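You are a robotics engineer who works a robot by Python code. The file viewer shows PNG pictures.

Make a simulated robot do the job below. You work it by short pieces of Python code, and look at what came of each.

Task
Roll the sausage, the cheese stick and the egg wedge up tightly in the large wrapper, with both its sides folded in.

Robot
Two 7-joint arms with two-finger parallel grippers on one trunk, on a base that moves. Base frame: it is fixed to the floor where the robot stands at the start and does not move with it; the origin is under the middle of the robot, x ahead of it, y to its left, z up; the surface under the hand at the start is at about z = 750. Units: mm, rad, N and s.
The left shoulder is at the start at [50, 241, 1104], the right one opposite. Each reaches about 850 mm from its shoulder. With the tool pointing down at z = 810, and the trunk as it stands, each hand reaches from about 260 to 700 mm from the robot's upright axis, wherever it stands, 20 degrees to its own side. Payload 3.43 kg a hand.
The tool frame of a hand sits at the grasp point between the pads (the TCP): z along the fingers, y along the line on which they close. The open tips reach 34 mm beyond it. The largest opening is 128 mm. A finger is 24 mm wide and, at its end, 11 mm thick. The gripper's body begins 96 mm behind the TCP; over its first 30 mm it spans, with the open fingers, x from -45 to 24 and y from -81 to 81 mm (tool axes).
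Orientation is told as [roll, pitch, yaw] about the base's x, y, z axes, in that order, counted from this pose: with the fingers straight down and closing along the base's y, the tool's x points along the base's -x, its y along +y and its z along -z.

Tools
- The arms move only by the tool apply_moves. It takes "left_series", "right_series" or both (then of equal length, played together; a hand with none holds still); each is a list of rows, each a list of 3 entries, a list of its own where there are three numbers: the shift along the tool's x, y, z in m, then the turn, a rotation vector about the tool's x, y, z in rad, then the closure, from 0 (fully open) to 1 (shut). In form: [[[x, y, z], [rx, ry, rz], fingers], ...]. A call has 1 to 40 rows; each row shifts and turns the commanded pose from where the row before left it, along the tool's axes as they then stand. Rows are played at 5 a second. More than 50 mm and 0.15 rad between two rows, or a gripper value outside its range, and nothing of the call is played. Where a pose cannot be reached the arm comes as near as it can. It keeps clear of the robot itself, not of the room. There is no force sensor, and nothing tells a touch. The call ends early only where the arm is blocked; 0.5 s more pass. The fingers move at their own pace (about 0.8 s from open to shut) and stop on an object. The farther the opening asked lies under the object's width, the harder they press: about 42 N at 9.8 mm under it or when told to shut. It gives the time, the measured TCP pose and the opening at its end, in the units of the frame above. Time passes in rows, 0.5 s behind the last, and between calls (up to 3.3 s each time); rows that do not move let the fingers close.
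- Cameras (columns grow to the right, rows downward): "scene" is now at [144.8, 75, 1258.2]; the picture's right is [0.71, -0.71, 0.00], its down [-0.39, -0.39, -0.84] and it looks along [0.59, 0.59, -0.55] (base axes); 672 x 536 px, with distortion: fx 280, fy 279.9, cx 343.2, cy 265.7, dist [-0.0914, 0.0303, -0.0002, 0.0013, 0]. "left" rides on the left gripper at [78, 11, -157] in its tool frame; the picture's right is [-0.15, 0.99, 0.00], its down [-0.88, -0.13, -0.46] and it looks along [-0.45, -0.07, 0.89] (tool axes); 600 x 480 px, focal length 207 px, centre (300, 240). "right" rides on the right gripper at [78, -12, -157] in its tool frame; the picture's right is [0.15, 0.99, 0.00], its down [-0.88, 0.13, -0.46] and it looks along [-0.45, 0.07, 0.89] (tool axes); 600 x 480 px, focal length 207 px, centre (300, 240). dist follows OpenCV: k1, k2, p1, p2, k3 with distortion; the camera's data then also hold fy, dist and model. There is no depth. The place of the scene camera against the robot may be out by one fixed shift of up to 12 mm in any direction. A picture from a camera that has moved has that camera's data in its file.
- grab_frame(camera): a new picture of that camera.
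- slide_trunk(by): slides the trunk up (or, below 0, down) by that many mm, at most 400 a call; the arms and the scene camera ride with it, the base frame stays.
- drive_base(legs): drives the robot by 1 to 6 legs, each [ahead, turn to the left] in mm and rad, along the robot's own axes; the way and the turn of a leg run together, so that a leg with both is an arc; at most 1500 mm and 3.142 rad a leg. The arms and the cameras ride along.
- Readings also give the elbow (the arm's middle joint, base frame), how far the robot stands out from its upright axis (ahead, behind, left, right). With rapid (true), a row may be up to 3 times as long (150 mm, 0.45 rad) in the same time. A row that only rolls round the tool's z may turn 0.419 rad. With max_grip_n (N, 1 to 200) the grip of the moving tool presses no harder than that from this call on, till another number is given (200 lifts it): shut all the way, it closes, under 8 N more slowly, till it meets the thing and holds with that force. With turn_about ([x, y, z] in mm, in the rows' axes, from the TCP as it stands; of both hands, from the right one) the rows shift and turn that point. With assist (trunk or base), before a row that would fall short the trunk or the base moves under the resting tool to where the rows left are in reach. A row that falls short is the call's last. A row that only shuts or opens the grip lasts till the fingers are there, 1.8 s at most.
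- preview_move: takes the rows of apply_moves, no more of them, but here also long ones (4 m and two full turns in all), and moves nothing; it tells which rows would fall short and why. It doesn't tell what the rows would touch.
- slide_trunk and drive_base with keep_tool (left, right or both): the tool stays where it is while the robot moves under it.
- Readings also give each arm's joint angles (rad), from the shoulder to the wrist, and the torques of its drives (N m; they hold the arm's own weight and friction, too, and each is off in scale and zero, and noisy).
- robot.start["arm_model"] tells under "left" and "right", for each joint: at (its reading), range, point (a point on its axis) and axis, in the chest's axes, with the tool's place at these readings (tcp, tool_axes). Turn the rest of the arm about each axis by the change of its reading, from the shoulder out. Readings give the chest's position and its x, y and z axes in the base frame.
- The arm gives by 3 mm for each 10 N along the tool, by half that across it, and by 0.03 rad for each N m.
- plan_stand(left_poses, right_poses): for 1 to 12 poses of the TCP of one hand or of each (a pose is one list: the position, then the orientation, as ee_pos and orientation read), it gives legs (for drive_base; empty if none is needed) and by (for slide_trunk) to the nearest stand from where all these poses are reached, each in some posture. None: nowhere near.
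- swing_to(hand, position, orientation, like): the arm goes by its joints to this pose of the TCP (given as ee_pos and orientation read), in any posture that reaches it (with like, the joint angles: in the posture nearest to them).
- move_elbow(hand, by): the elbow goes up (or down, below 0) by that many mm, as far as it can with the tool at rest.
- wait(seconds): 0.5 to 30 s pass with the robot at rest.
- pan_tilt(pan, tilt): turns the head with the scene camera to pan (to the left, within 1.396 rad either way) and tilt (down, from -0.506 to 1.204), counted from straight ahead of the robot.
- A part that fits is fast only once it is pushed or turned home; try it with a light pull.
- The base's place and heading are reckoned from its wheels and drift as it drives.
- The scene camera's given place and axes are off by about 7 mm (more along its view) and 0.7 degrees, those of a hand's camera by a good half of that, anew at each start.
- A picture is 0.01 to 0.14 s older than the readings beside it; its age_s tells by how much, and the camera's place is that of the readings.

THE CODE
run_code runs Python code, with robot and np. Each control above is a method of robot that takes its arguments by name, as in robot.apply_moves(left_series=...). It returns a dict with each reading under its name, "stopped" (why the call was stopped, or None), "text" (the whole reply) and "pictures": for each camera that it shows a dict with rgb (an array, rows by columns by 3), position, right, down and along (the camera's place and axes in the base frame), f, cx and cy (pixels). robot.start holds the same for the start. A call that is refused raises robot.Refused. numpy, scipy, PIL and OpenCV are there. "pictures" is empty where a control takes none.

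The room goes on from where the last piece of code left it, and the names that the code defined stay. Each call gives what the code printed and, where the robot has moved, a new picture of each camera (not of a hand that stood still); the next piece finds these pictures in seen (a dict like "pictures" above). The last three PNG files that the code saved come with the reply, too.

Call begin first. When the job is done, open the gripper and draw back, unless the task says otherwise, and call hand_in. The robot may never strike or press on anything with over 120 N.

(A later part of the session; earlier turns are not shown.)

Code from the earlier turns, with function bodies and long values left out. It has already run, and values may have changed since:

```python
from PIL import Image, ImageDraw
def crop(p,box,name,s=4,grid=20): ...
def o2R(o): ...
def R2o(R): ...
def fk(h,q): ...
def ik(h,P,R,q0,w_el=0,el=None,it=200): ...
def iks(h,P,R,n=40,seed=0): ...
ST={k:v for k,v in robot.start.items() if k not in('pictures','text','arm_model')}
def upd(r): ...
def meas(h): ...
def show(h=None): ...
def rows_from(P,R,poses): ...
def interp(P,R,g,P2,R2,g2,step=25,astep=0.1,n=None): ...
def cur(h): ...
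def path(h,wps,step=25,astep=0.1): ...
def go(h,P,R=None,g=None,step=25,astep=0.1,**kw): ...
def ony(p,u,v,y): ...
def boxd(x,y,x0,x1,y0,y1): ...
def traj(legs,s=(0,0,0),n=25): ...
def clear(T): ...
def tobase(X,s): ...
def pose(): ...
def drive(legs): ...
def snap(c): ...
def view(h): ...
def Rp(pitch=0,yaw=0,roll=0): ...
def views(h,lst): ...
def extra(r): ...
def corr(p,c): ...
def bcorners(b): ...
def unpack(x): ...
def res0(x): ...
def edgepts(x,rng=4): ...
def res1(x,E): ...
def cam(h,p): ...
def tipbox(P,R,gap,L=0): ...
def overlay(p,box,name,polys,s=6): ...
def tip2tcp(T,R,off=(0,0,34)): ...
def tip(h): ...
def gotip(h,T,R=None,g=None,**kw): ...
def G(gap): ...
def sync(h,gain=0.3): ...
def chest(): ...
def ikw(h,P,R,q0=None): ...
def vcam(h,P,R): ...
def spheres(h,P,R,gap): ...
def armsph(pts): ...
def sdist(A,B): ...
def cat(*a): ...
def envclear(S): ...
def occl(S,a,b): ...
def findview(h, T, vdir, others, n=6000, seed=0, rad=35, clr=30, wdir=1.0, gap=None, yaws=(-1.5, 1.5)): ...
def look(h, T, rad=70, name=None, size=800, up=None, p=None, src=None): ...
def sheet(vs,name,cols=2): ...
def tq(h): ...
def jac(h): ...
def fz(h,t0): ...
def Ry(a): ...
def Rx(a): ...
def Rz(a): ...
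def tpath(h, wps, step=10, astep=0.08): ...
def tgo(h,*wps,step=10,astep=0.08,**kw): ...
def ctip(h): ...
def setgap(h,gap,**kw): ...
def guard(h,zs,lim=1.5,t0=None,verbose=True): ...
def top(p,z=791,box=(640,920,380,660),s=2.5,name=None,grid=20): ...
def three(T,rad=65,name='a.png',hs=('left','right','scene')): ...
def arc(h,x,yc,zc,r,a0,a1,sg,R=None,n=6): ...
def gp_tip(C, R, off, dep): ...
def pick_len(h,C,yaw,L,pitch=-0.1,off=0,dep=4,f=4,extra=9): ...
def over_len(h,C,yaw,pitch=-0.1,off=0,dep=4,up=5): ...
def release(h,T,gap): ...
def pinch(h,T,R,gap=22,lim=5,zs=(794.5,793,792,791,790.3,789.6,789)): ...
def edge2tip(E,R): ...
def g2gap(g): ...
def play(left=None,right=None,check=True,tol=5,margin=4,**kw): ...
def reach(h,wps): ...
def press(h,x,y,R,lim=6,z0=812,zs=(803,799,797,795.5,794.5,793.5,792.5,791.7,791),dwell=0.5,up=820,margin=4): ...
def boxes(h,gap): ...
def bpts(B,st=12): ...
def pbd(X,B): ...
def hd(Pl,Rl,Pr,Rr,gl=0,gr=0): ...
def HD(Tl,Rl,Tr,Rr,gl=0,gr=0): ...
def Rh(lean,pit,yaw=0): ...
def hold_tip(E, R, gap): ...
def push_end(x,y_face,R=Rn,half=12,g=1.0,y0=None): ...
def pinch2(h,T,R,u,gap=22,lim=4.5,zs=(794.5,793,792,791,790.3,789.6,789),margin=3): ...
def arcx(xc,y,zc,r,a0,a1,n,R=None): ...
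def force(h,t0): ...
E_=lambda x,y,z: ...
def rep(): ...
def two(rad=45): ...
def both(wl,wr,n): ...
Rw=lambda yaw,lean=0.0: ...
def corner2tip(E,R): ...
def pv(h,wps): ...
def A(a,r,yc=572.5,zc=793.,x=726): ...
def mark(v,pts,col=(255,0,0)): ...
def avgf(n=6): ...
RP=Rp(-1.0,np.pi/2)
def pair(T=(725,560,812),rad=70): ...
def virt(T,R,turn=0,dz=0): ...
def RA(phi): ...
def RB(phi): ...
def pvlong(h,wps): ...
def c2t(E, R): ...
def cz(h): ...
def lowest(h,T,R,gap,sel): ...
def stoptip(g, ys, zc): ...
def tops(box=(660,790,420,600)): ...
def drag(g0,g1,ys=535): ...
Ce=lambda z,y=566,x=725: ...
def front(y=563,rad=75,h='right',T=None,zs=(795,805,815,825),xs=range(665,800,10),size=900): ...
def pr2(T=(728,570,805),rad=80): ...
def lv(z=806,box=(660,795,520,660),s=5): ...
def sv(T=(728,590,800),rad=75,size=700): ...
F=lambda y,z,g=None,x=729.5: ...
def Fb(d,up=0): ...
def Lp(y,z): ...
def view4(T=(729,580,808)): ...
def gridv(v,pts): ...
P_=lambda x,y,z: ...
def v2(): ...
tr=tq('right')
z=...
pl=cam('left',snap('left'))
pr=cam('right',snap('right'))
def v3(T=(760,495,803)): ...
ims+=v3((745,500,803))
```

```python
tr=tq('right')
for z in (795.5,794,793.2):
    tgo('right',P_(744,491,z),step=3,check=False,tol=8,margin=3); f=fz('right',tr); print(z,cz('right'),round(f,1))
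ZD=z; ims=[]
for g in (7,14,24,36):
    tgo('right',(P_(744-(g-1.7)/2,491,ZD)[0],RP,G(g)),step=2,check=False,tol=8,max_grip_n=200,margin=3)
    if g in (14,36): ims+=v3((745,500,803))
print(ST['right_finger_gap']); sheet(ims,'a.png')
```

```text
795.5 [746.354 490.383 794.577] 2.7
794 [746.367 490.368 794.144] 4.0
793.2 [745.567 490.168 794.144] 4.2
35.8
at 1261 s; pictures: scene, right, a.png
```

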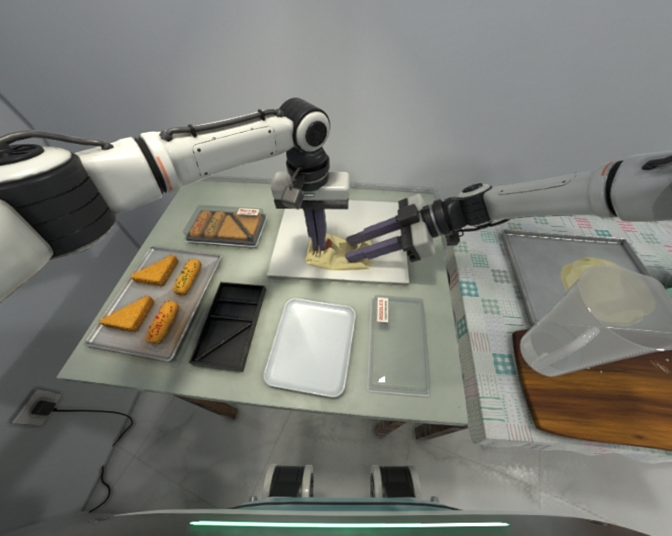

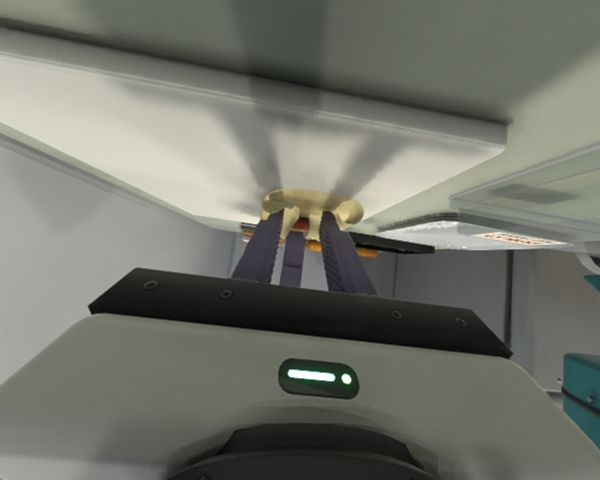

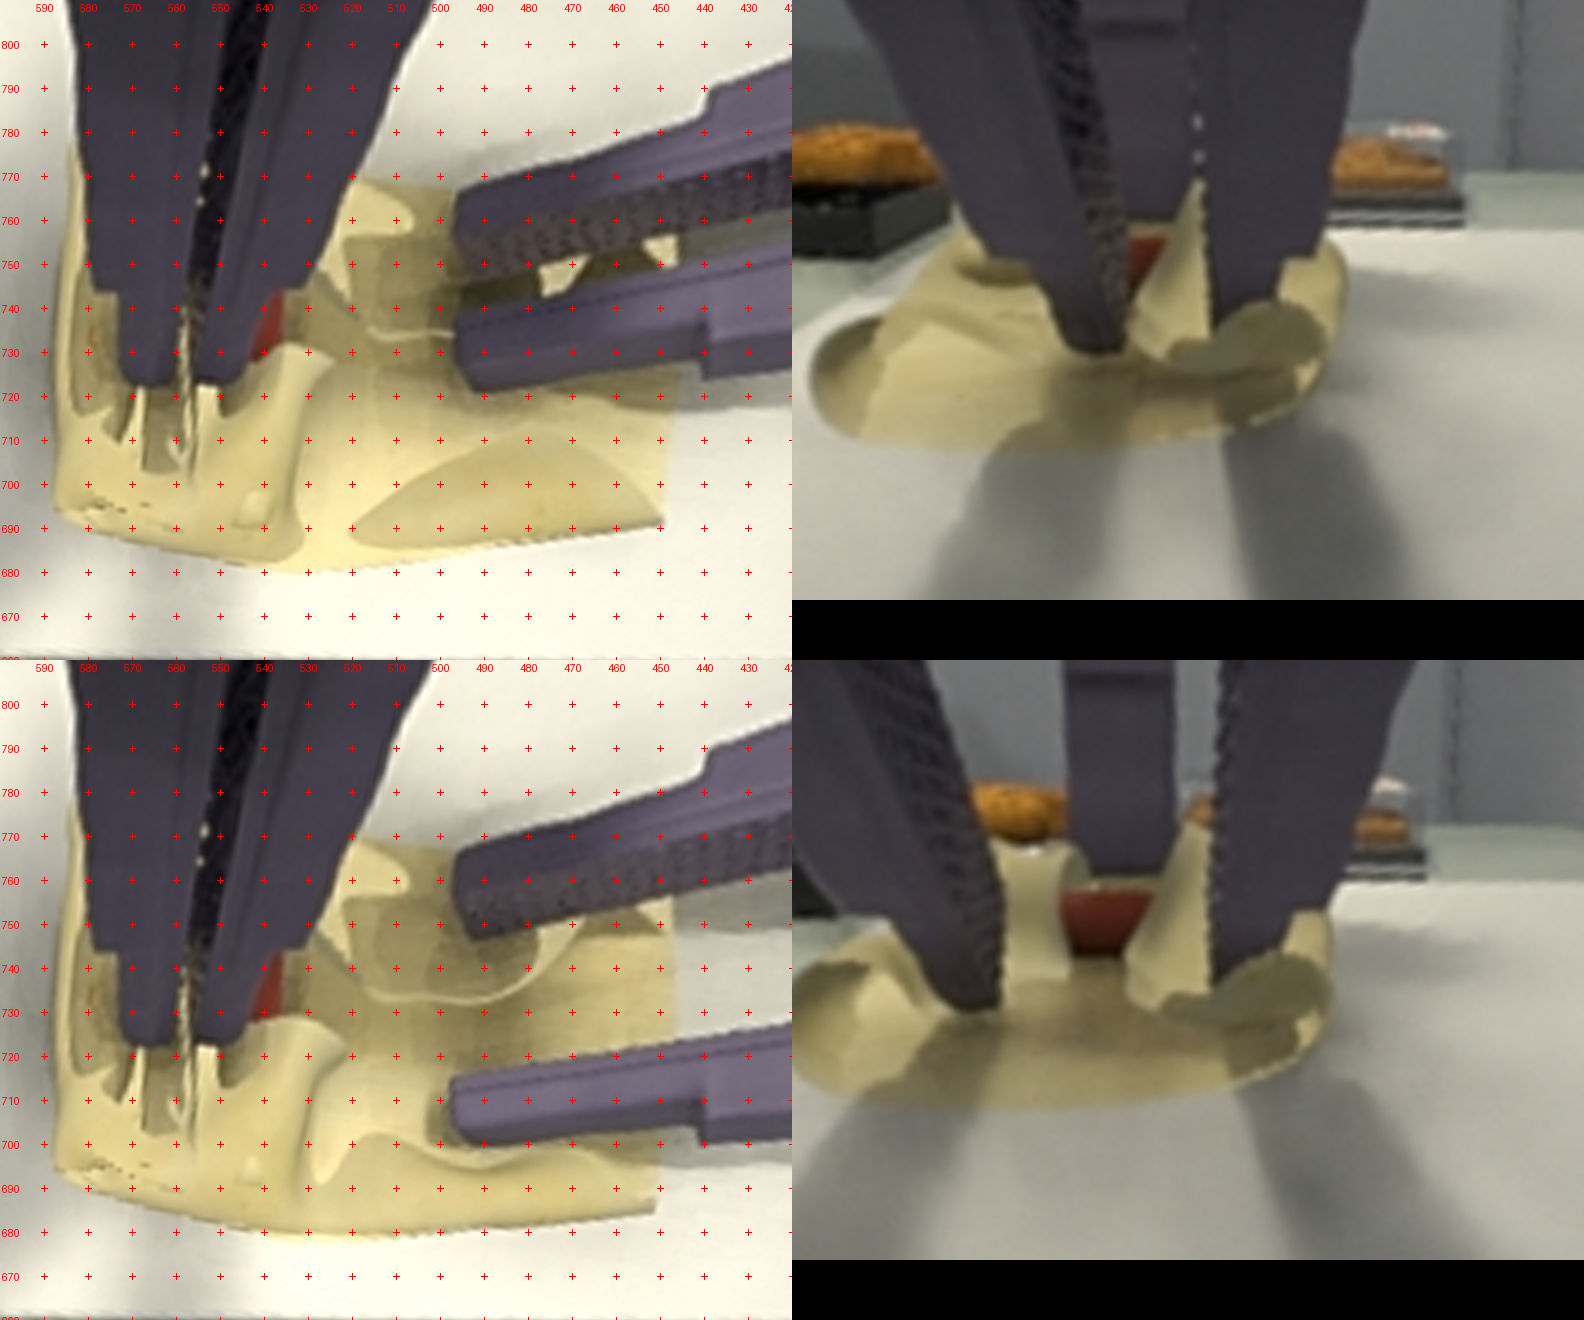

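```python
for g in (28,21):
    tgo('right',(ctip('right'),None,G(g)),(P_(744-(g-1.7)/2,491,ZD)[0],RP,G(g)),step=2,check=False,tol=8,max_grip_n=200,margin=3)
ims=v3((735,500,803)); xq=744-(21-1.7)/2
tgo('right',P_(xq,491,800),step=2,check=False,margin=3); ims+=v3((735,500,803))
tgo('right',P_(xq,488,812),P_(xq,450,840),step=5,check=False,margin=3); upd(robot.wait(seconds=1)); ims+=v3((735,500,803))
sheet(ims,'a.png')
```

```text
at 1269 s; pictures: scene, right, a.png
```

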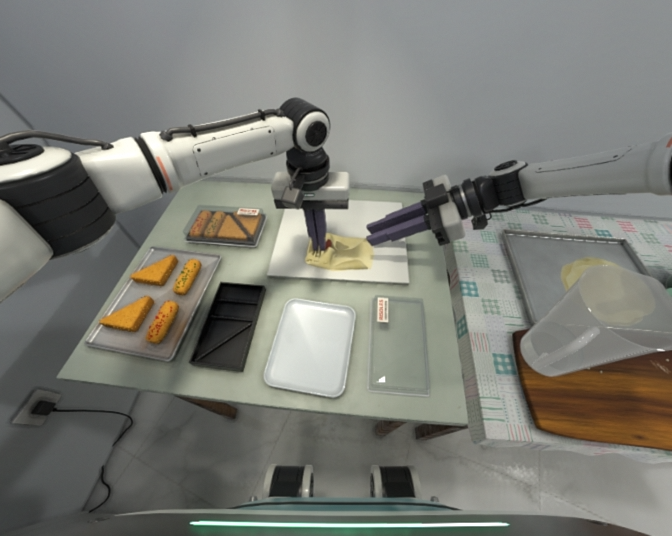

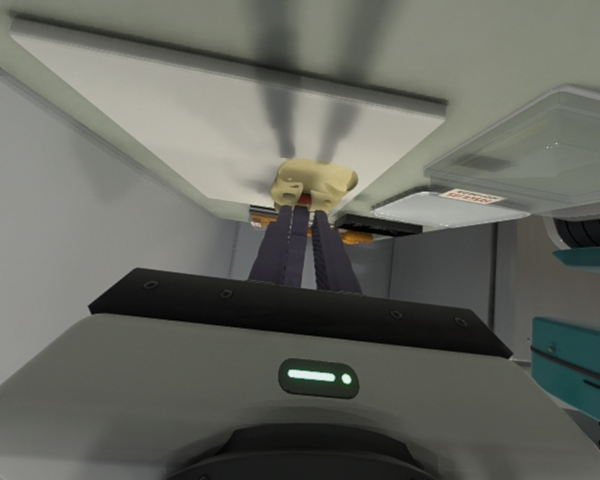

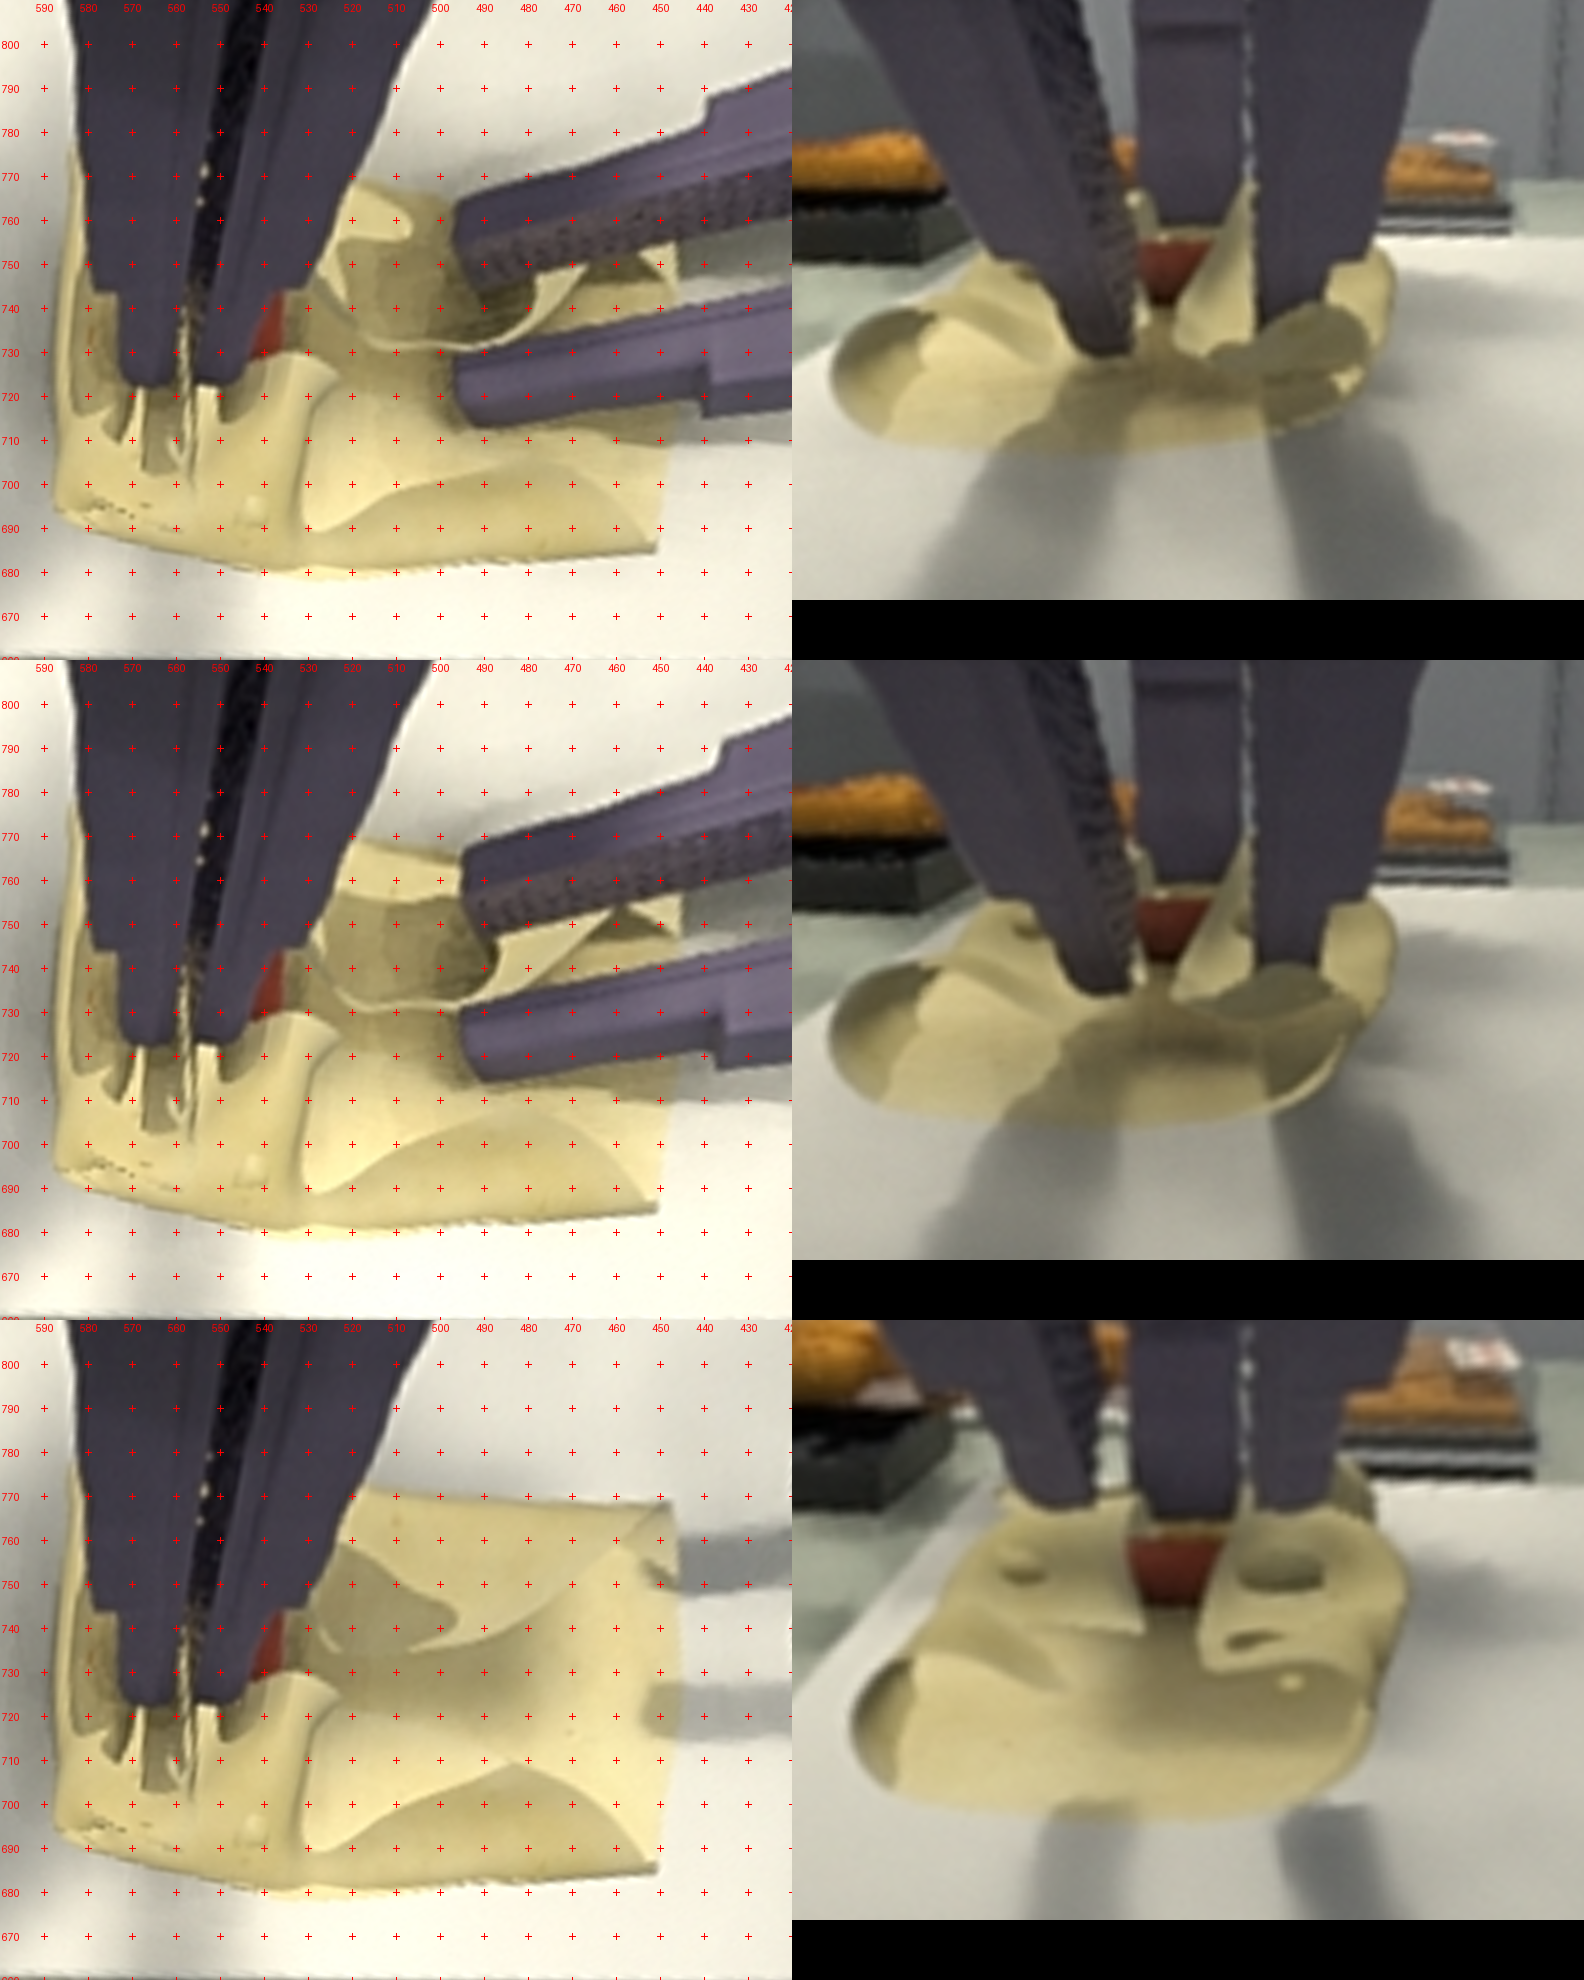

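```python
tgo('right',(P_(726,505,825)[0],RP,G(108)),step=12,max_grip_n=200,margin=3); upd(robot.wait(seconds=0.5))
tgo('right',P_(726,515,799),step=6,margin=3)
for g,z in ((94,798.5),(84,798),(74,797.5)):
    tgo('right',(P_(726,515,z)[0],RP,G(g)),step=3,max_grip_n=8,check=False,margin=3)
ims=v3((728,505,803))
for g,z in ((64,797.5),(54,797)):
    tgo('right',(P_(726,515,z)[0],RP,G(g)),step=3,check=False,margin=3)
ims+=v3((728,505,803))
tgo('right',P_(726,515,794.5),step=2,check=False,margin=3)
tgo('right',P_(726,514,803),P_(726,505,818),P_(726,460,845),step=5,check=False,margin=3); upd(robot.wait(seconds=1)); ims+=v3((728,505,803))
sheet(ims,'a.png')
```

```text
at 1288 s; pictures: scene, right, a.png
```

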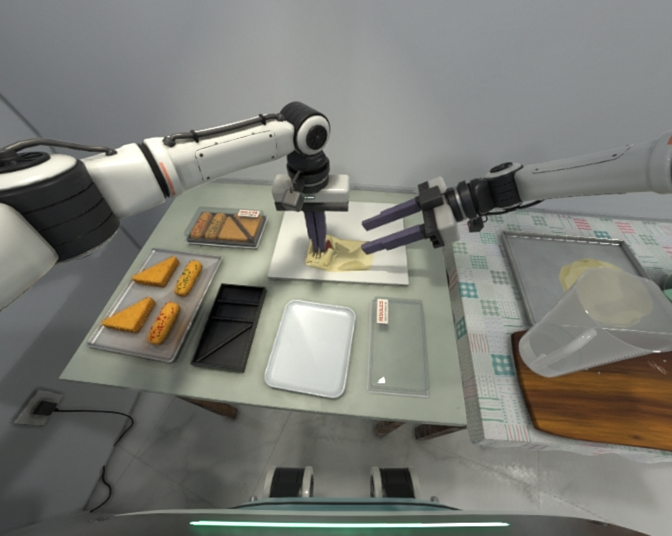

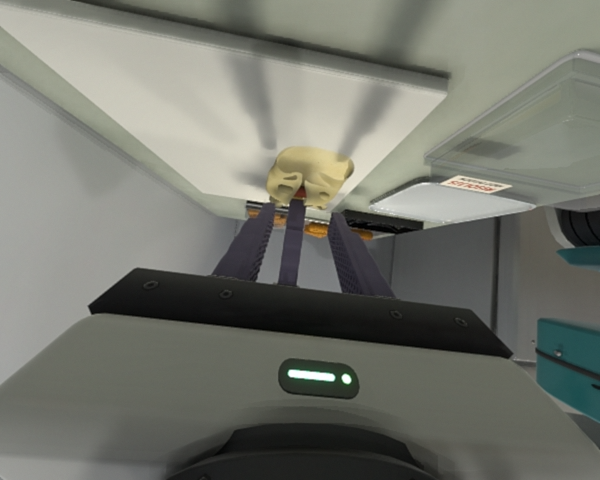

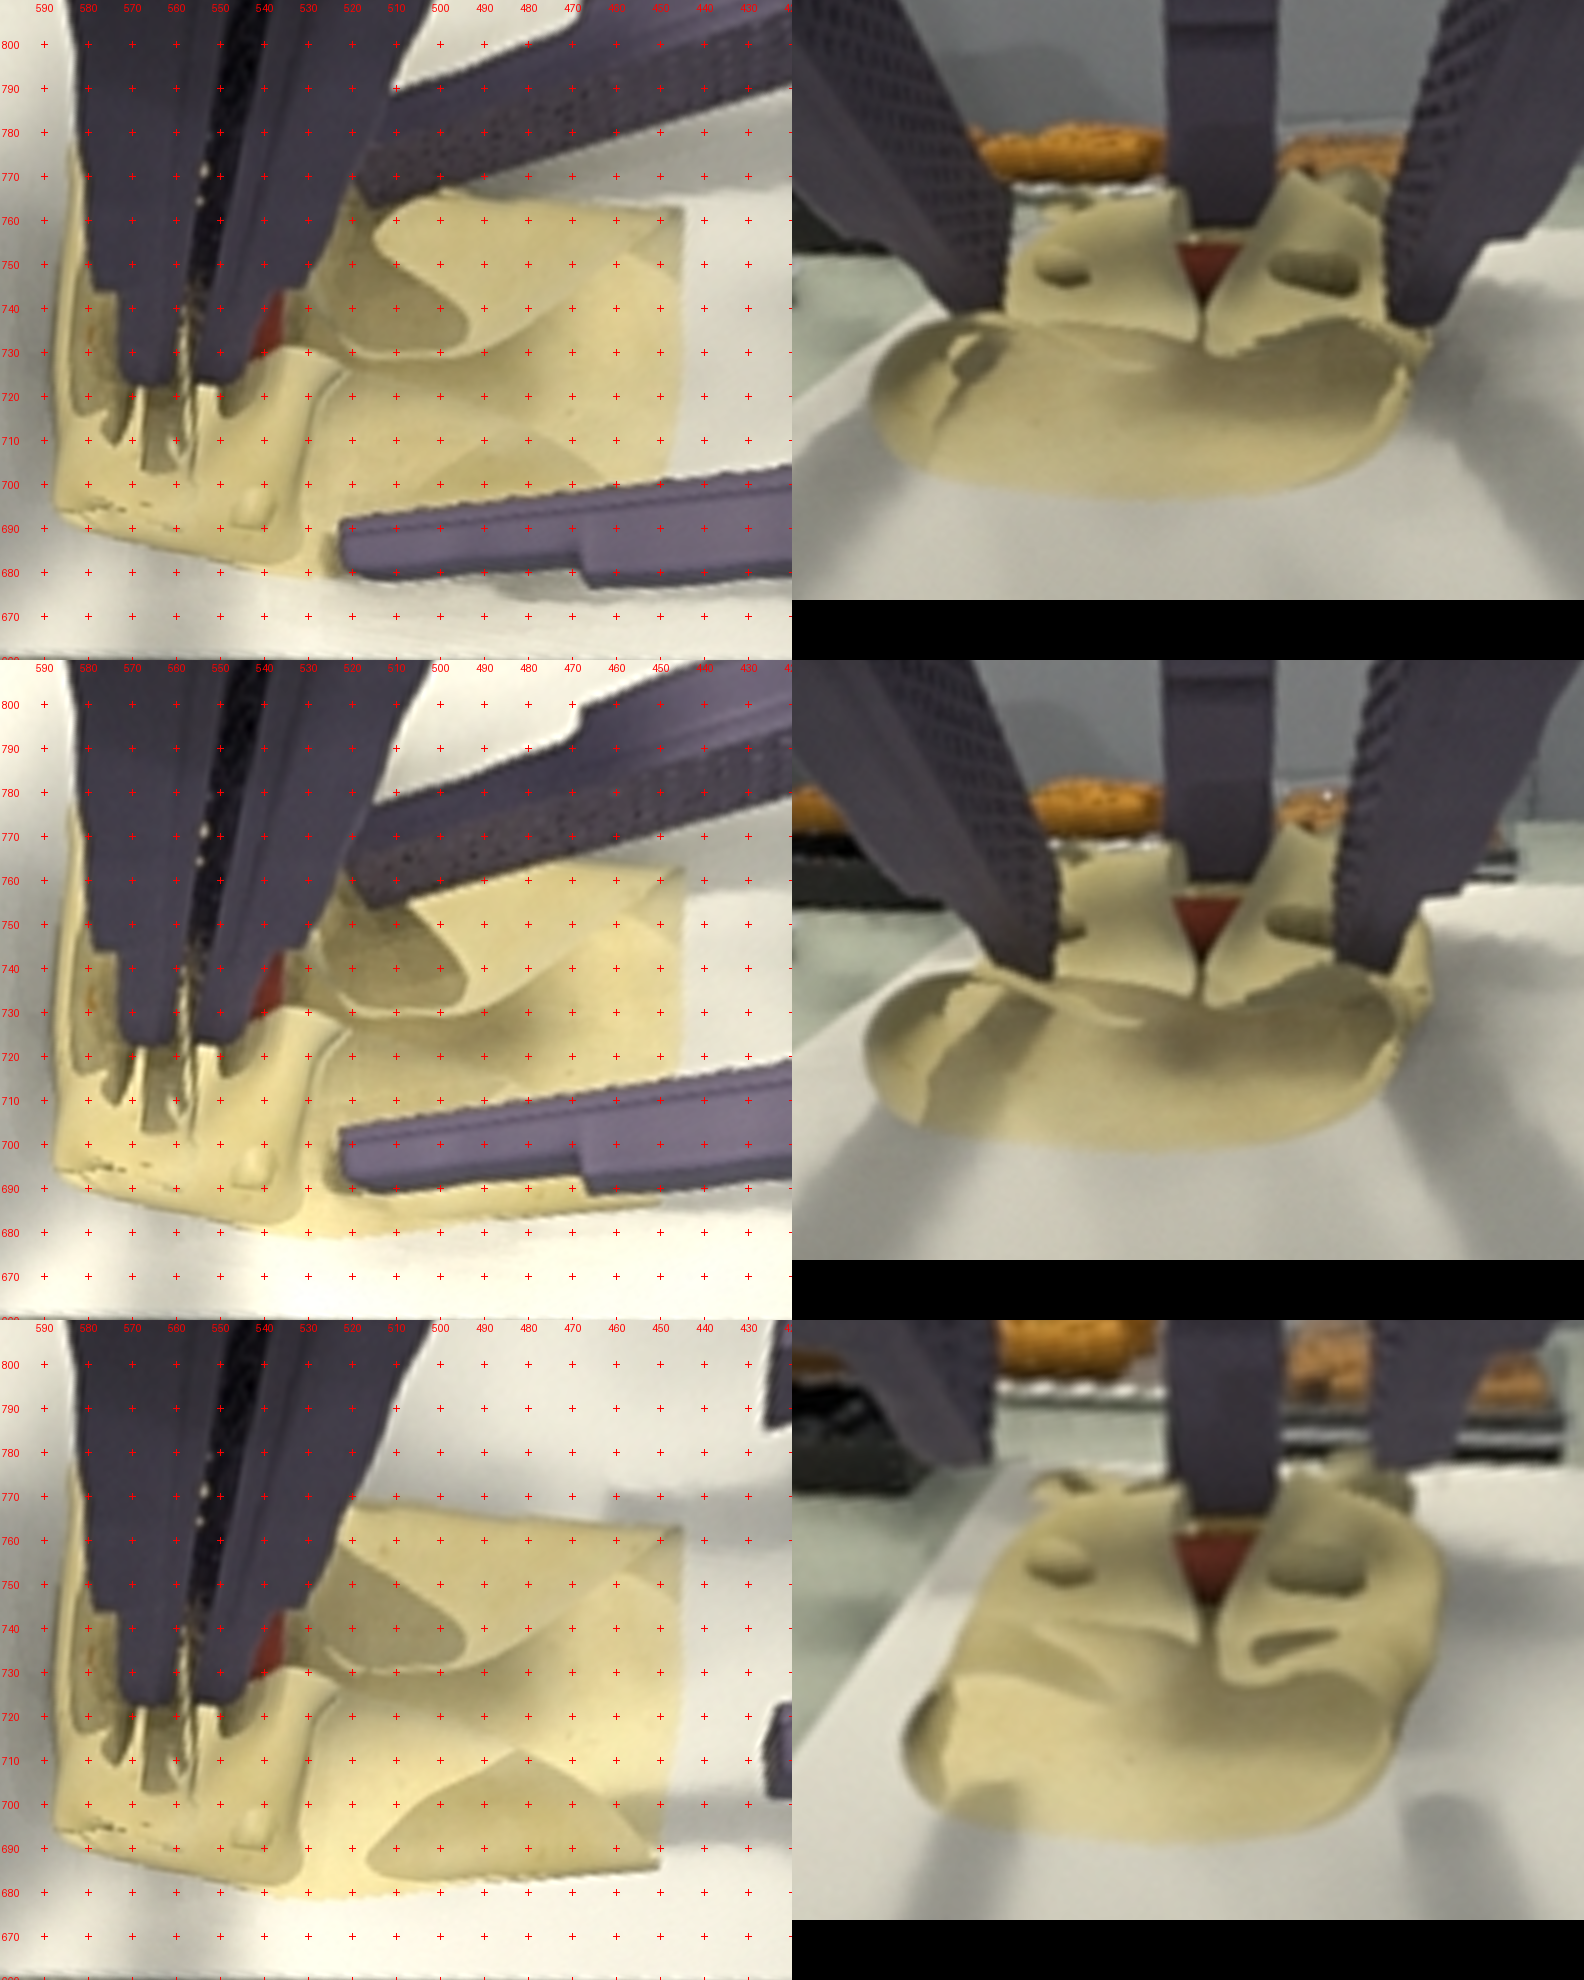

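```python
print(tip('left'),tip('right'),cz('right'),ST['left_finger_gap'],ST['right_finger_gap'])
vs=pair((728,565,808),70)
Image.fromarray(vs[0]['rgb']).save('a.png'); Image.fromarray(vs[1]['rgb']).save('b.png')
Image.fromarray(look('scene',(728,540,800),110)['rgb']).save('c.png')
```

```text
[731.474 560.147 808.016] [727.778 466.528 853.459] [727.799 460.055 843.354] 2.7 53.4
at 1288 s; pictures: a.png, b.png, c.png
```

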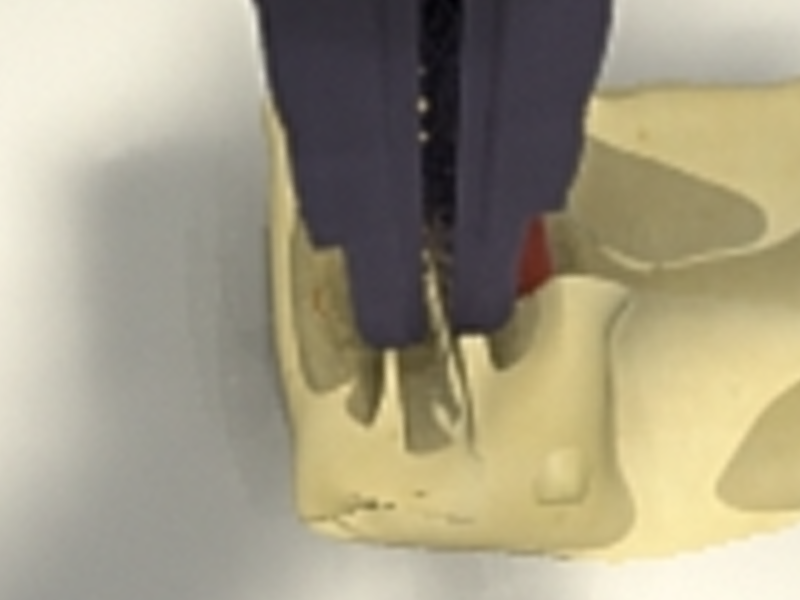

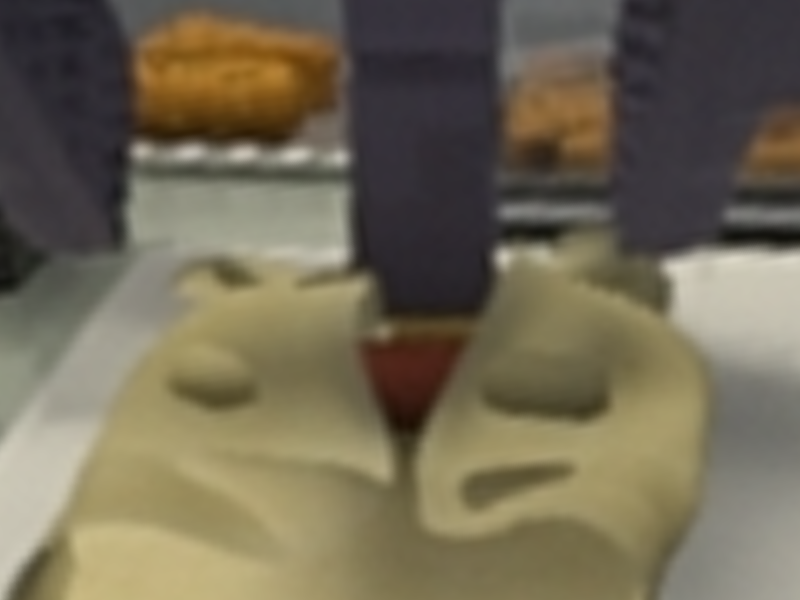

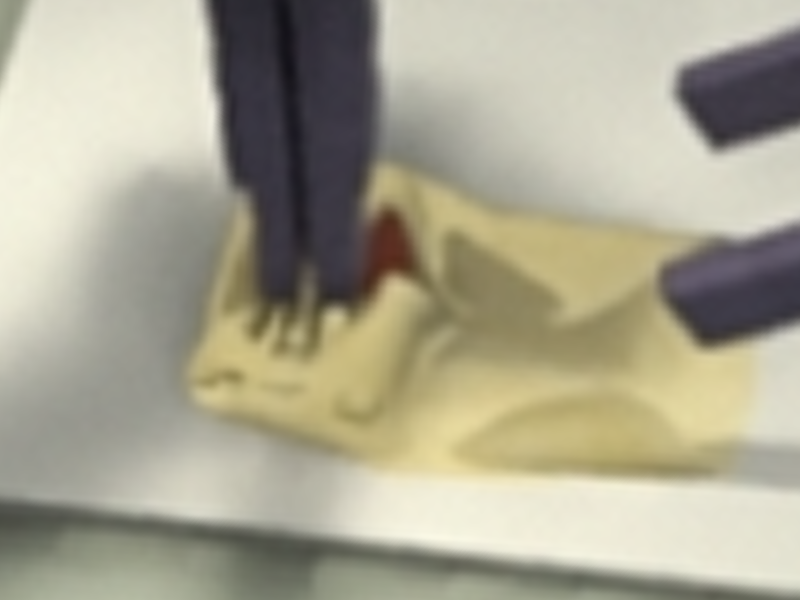

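```python
T0=ctip('left'); print(T0)
for g in (7,12,18):
    tgo('left',(T0+np.array([0,-(g-2.7)/2,0]),None,G(g)),step=2,check=False,tol=8,max_grip_n=200)
    print(g,ST['left_finger_gap'],tip('left'))
vs=pair((728,565,808),70)
sheet(vs+[look('scene',(728,550,800),80)],'a.png')
```

```text
[730.951 560.759 808.3  ]
7 7.3 [731.765 557.48  808.215]
12 12.5 [731.365 555.78  808.915]
18 18.0 [730.865 553.18  809.015]
at 1291 s; pictures: scene, left, a.png
```

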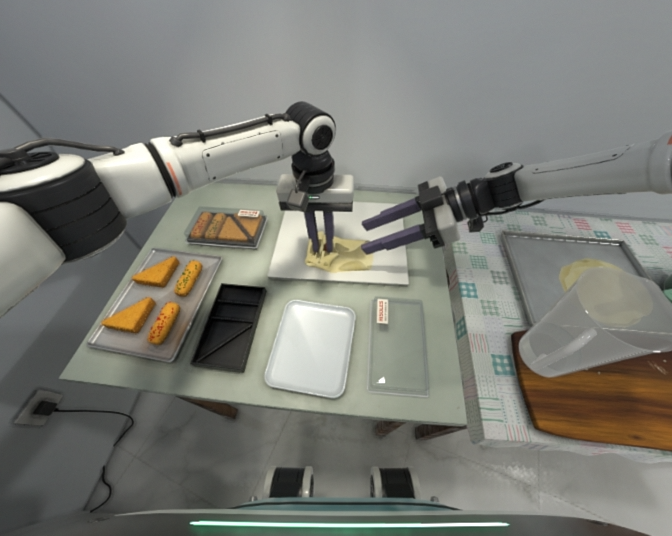

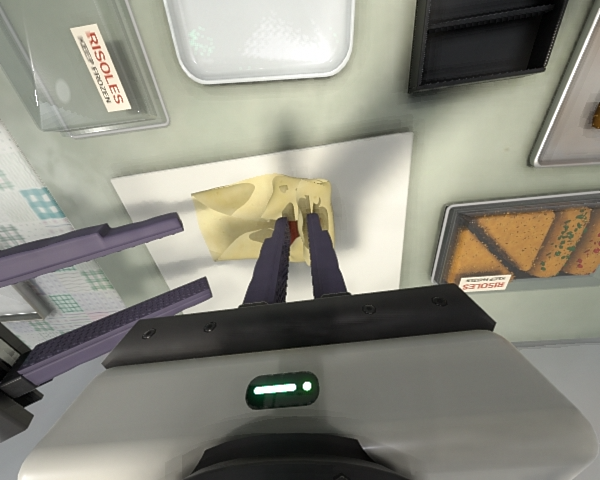

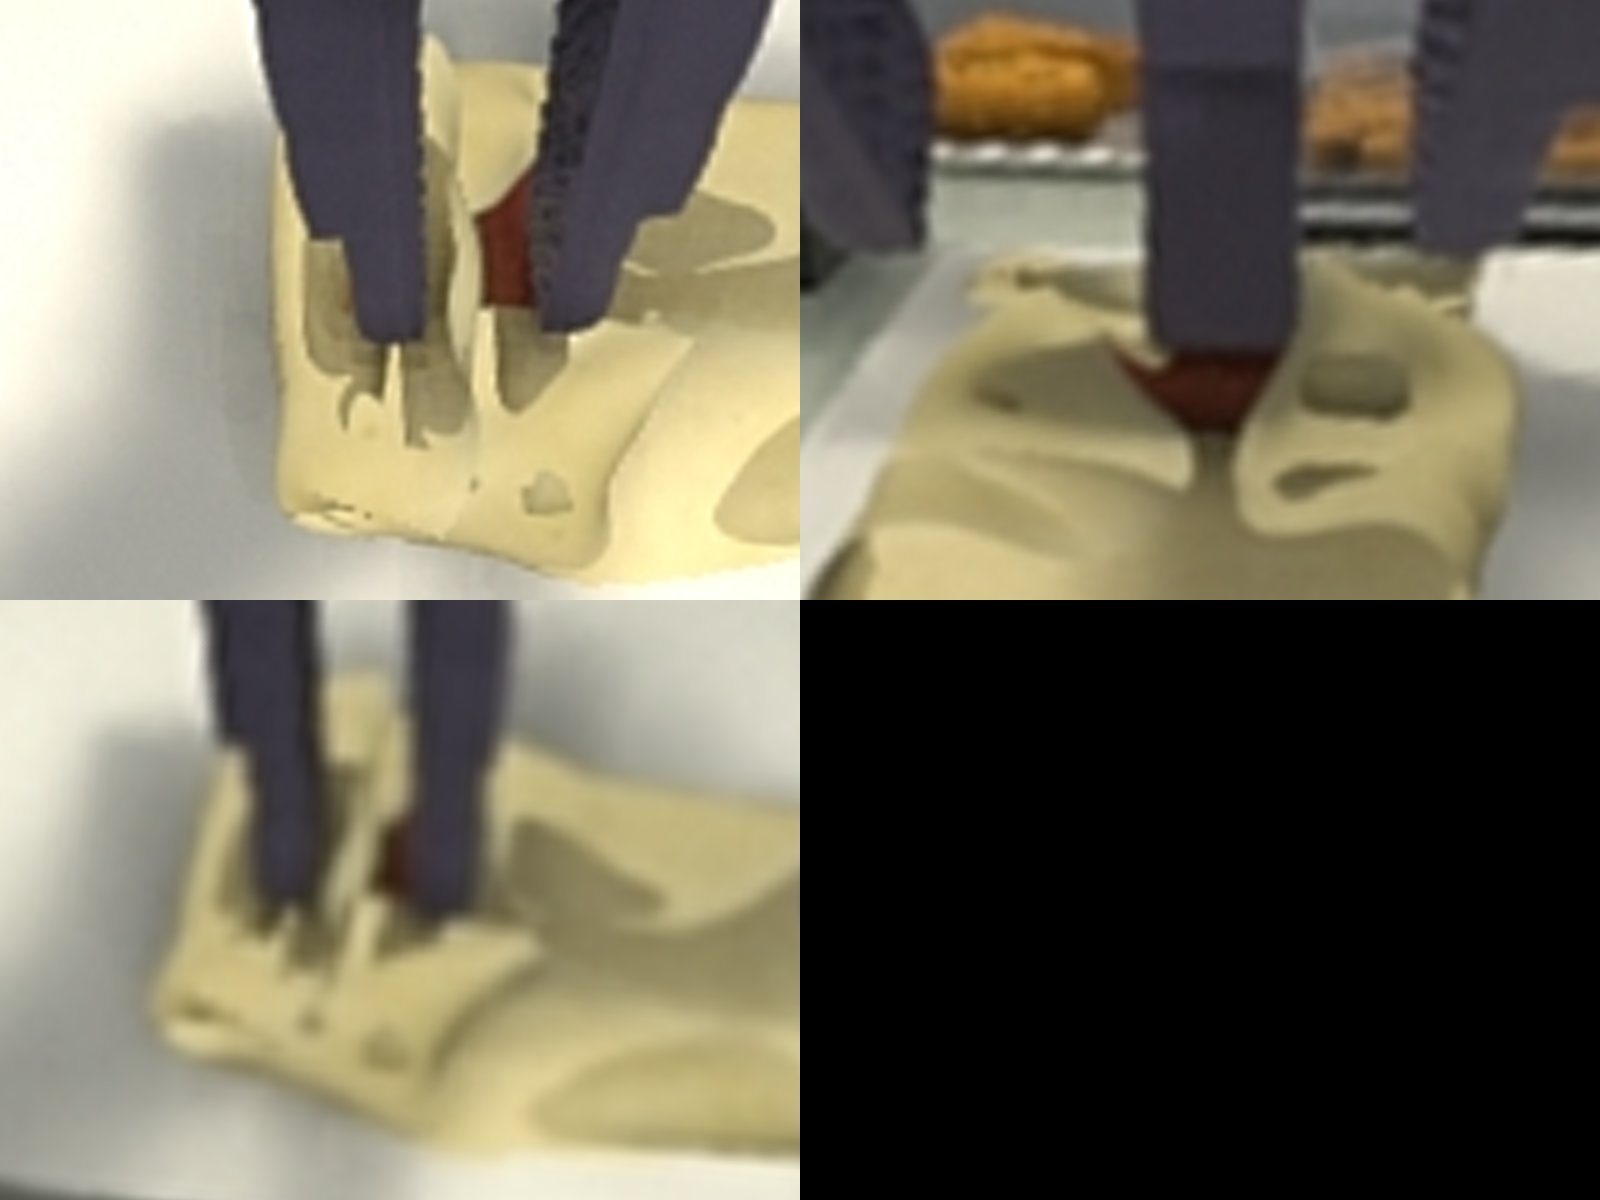

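```python
T,R=ctip('left'),cur('left')[1]
piv=np.array([T[0],566,808.3])
Q=Rx(-0.3)
Tn=piv+Q@(T-piv); Rn=Q@R
print(Tn)
for g in (36,40,42):
  for y in (556,560,564):
    Tr,_=P_(729,y,808)
    print(g,y,round(hd(tip2tcp(Tn,Rn),Rn,tip2tcp(Tr,RP),RP,18,g),1),end=' | ')
print()
tgo('left',(Tn,Rn),step=2,astep=0.04,tol=8)
print(tip('left'),ST['left_orientation'])
vs=pair((728,565,808),70)
sheet(vs+[look('scene',(728,550,800),80)],'a.png')
```

```text
[730.951 553.685 812.11 ]
36 556 2.0 | 36 560 2.0 | 36 564 2.0 | 40 556 4.0 | 40 560 4.0 | 40 564 4.0 | 42 556 5.0 | 42 560 5.0 | 42 564 5.0 | 
[731.543 554.144 813.78 ] [-0.325, -0.001, 0.001]
at 1293 s; pictures: scene, left, a.png
```

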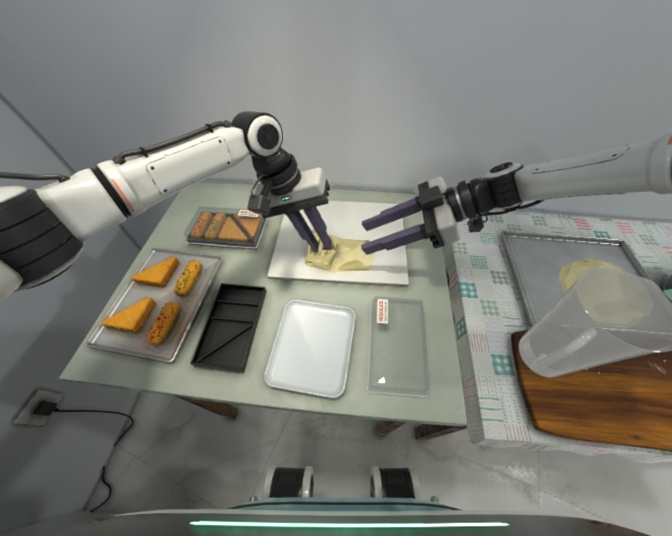

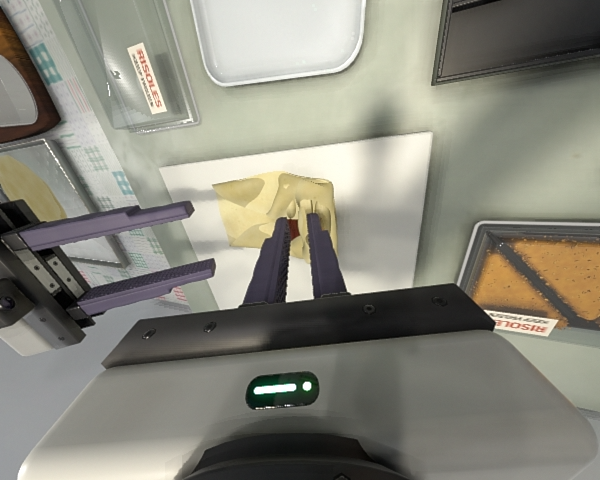

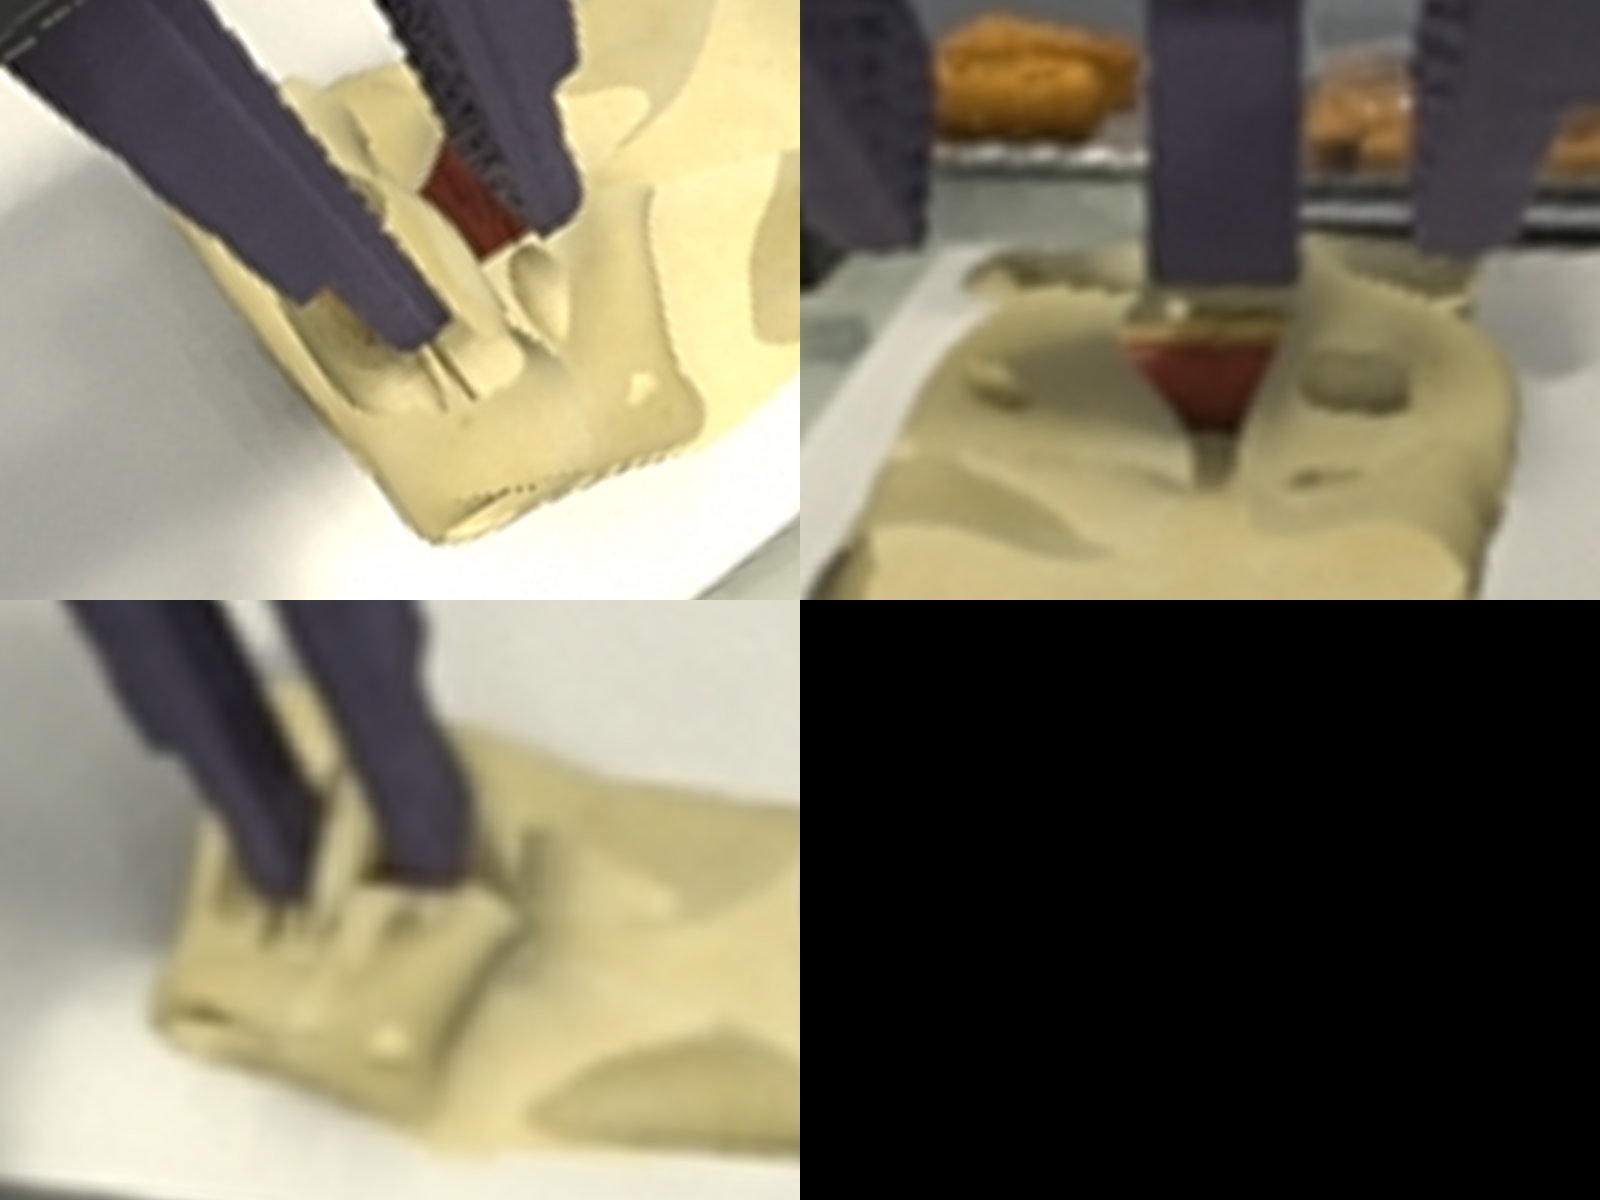

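```python
tgo('right',(*P_(731,500,840),G(42)),(*P_(731,563,832),G(42)),step=10,margin=3,max_grip_n=200)
print(cz('right'),ST['right_finger_gap'])
vs=pair((728,565,808),70)
sheet(vs+[look('scene',(728,550,800),80)],'a.png')
```

```text
[732.253 565.983 831.776] 42.6
at 1296 s; pictures: scene, right, a.png
```

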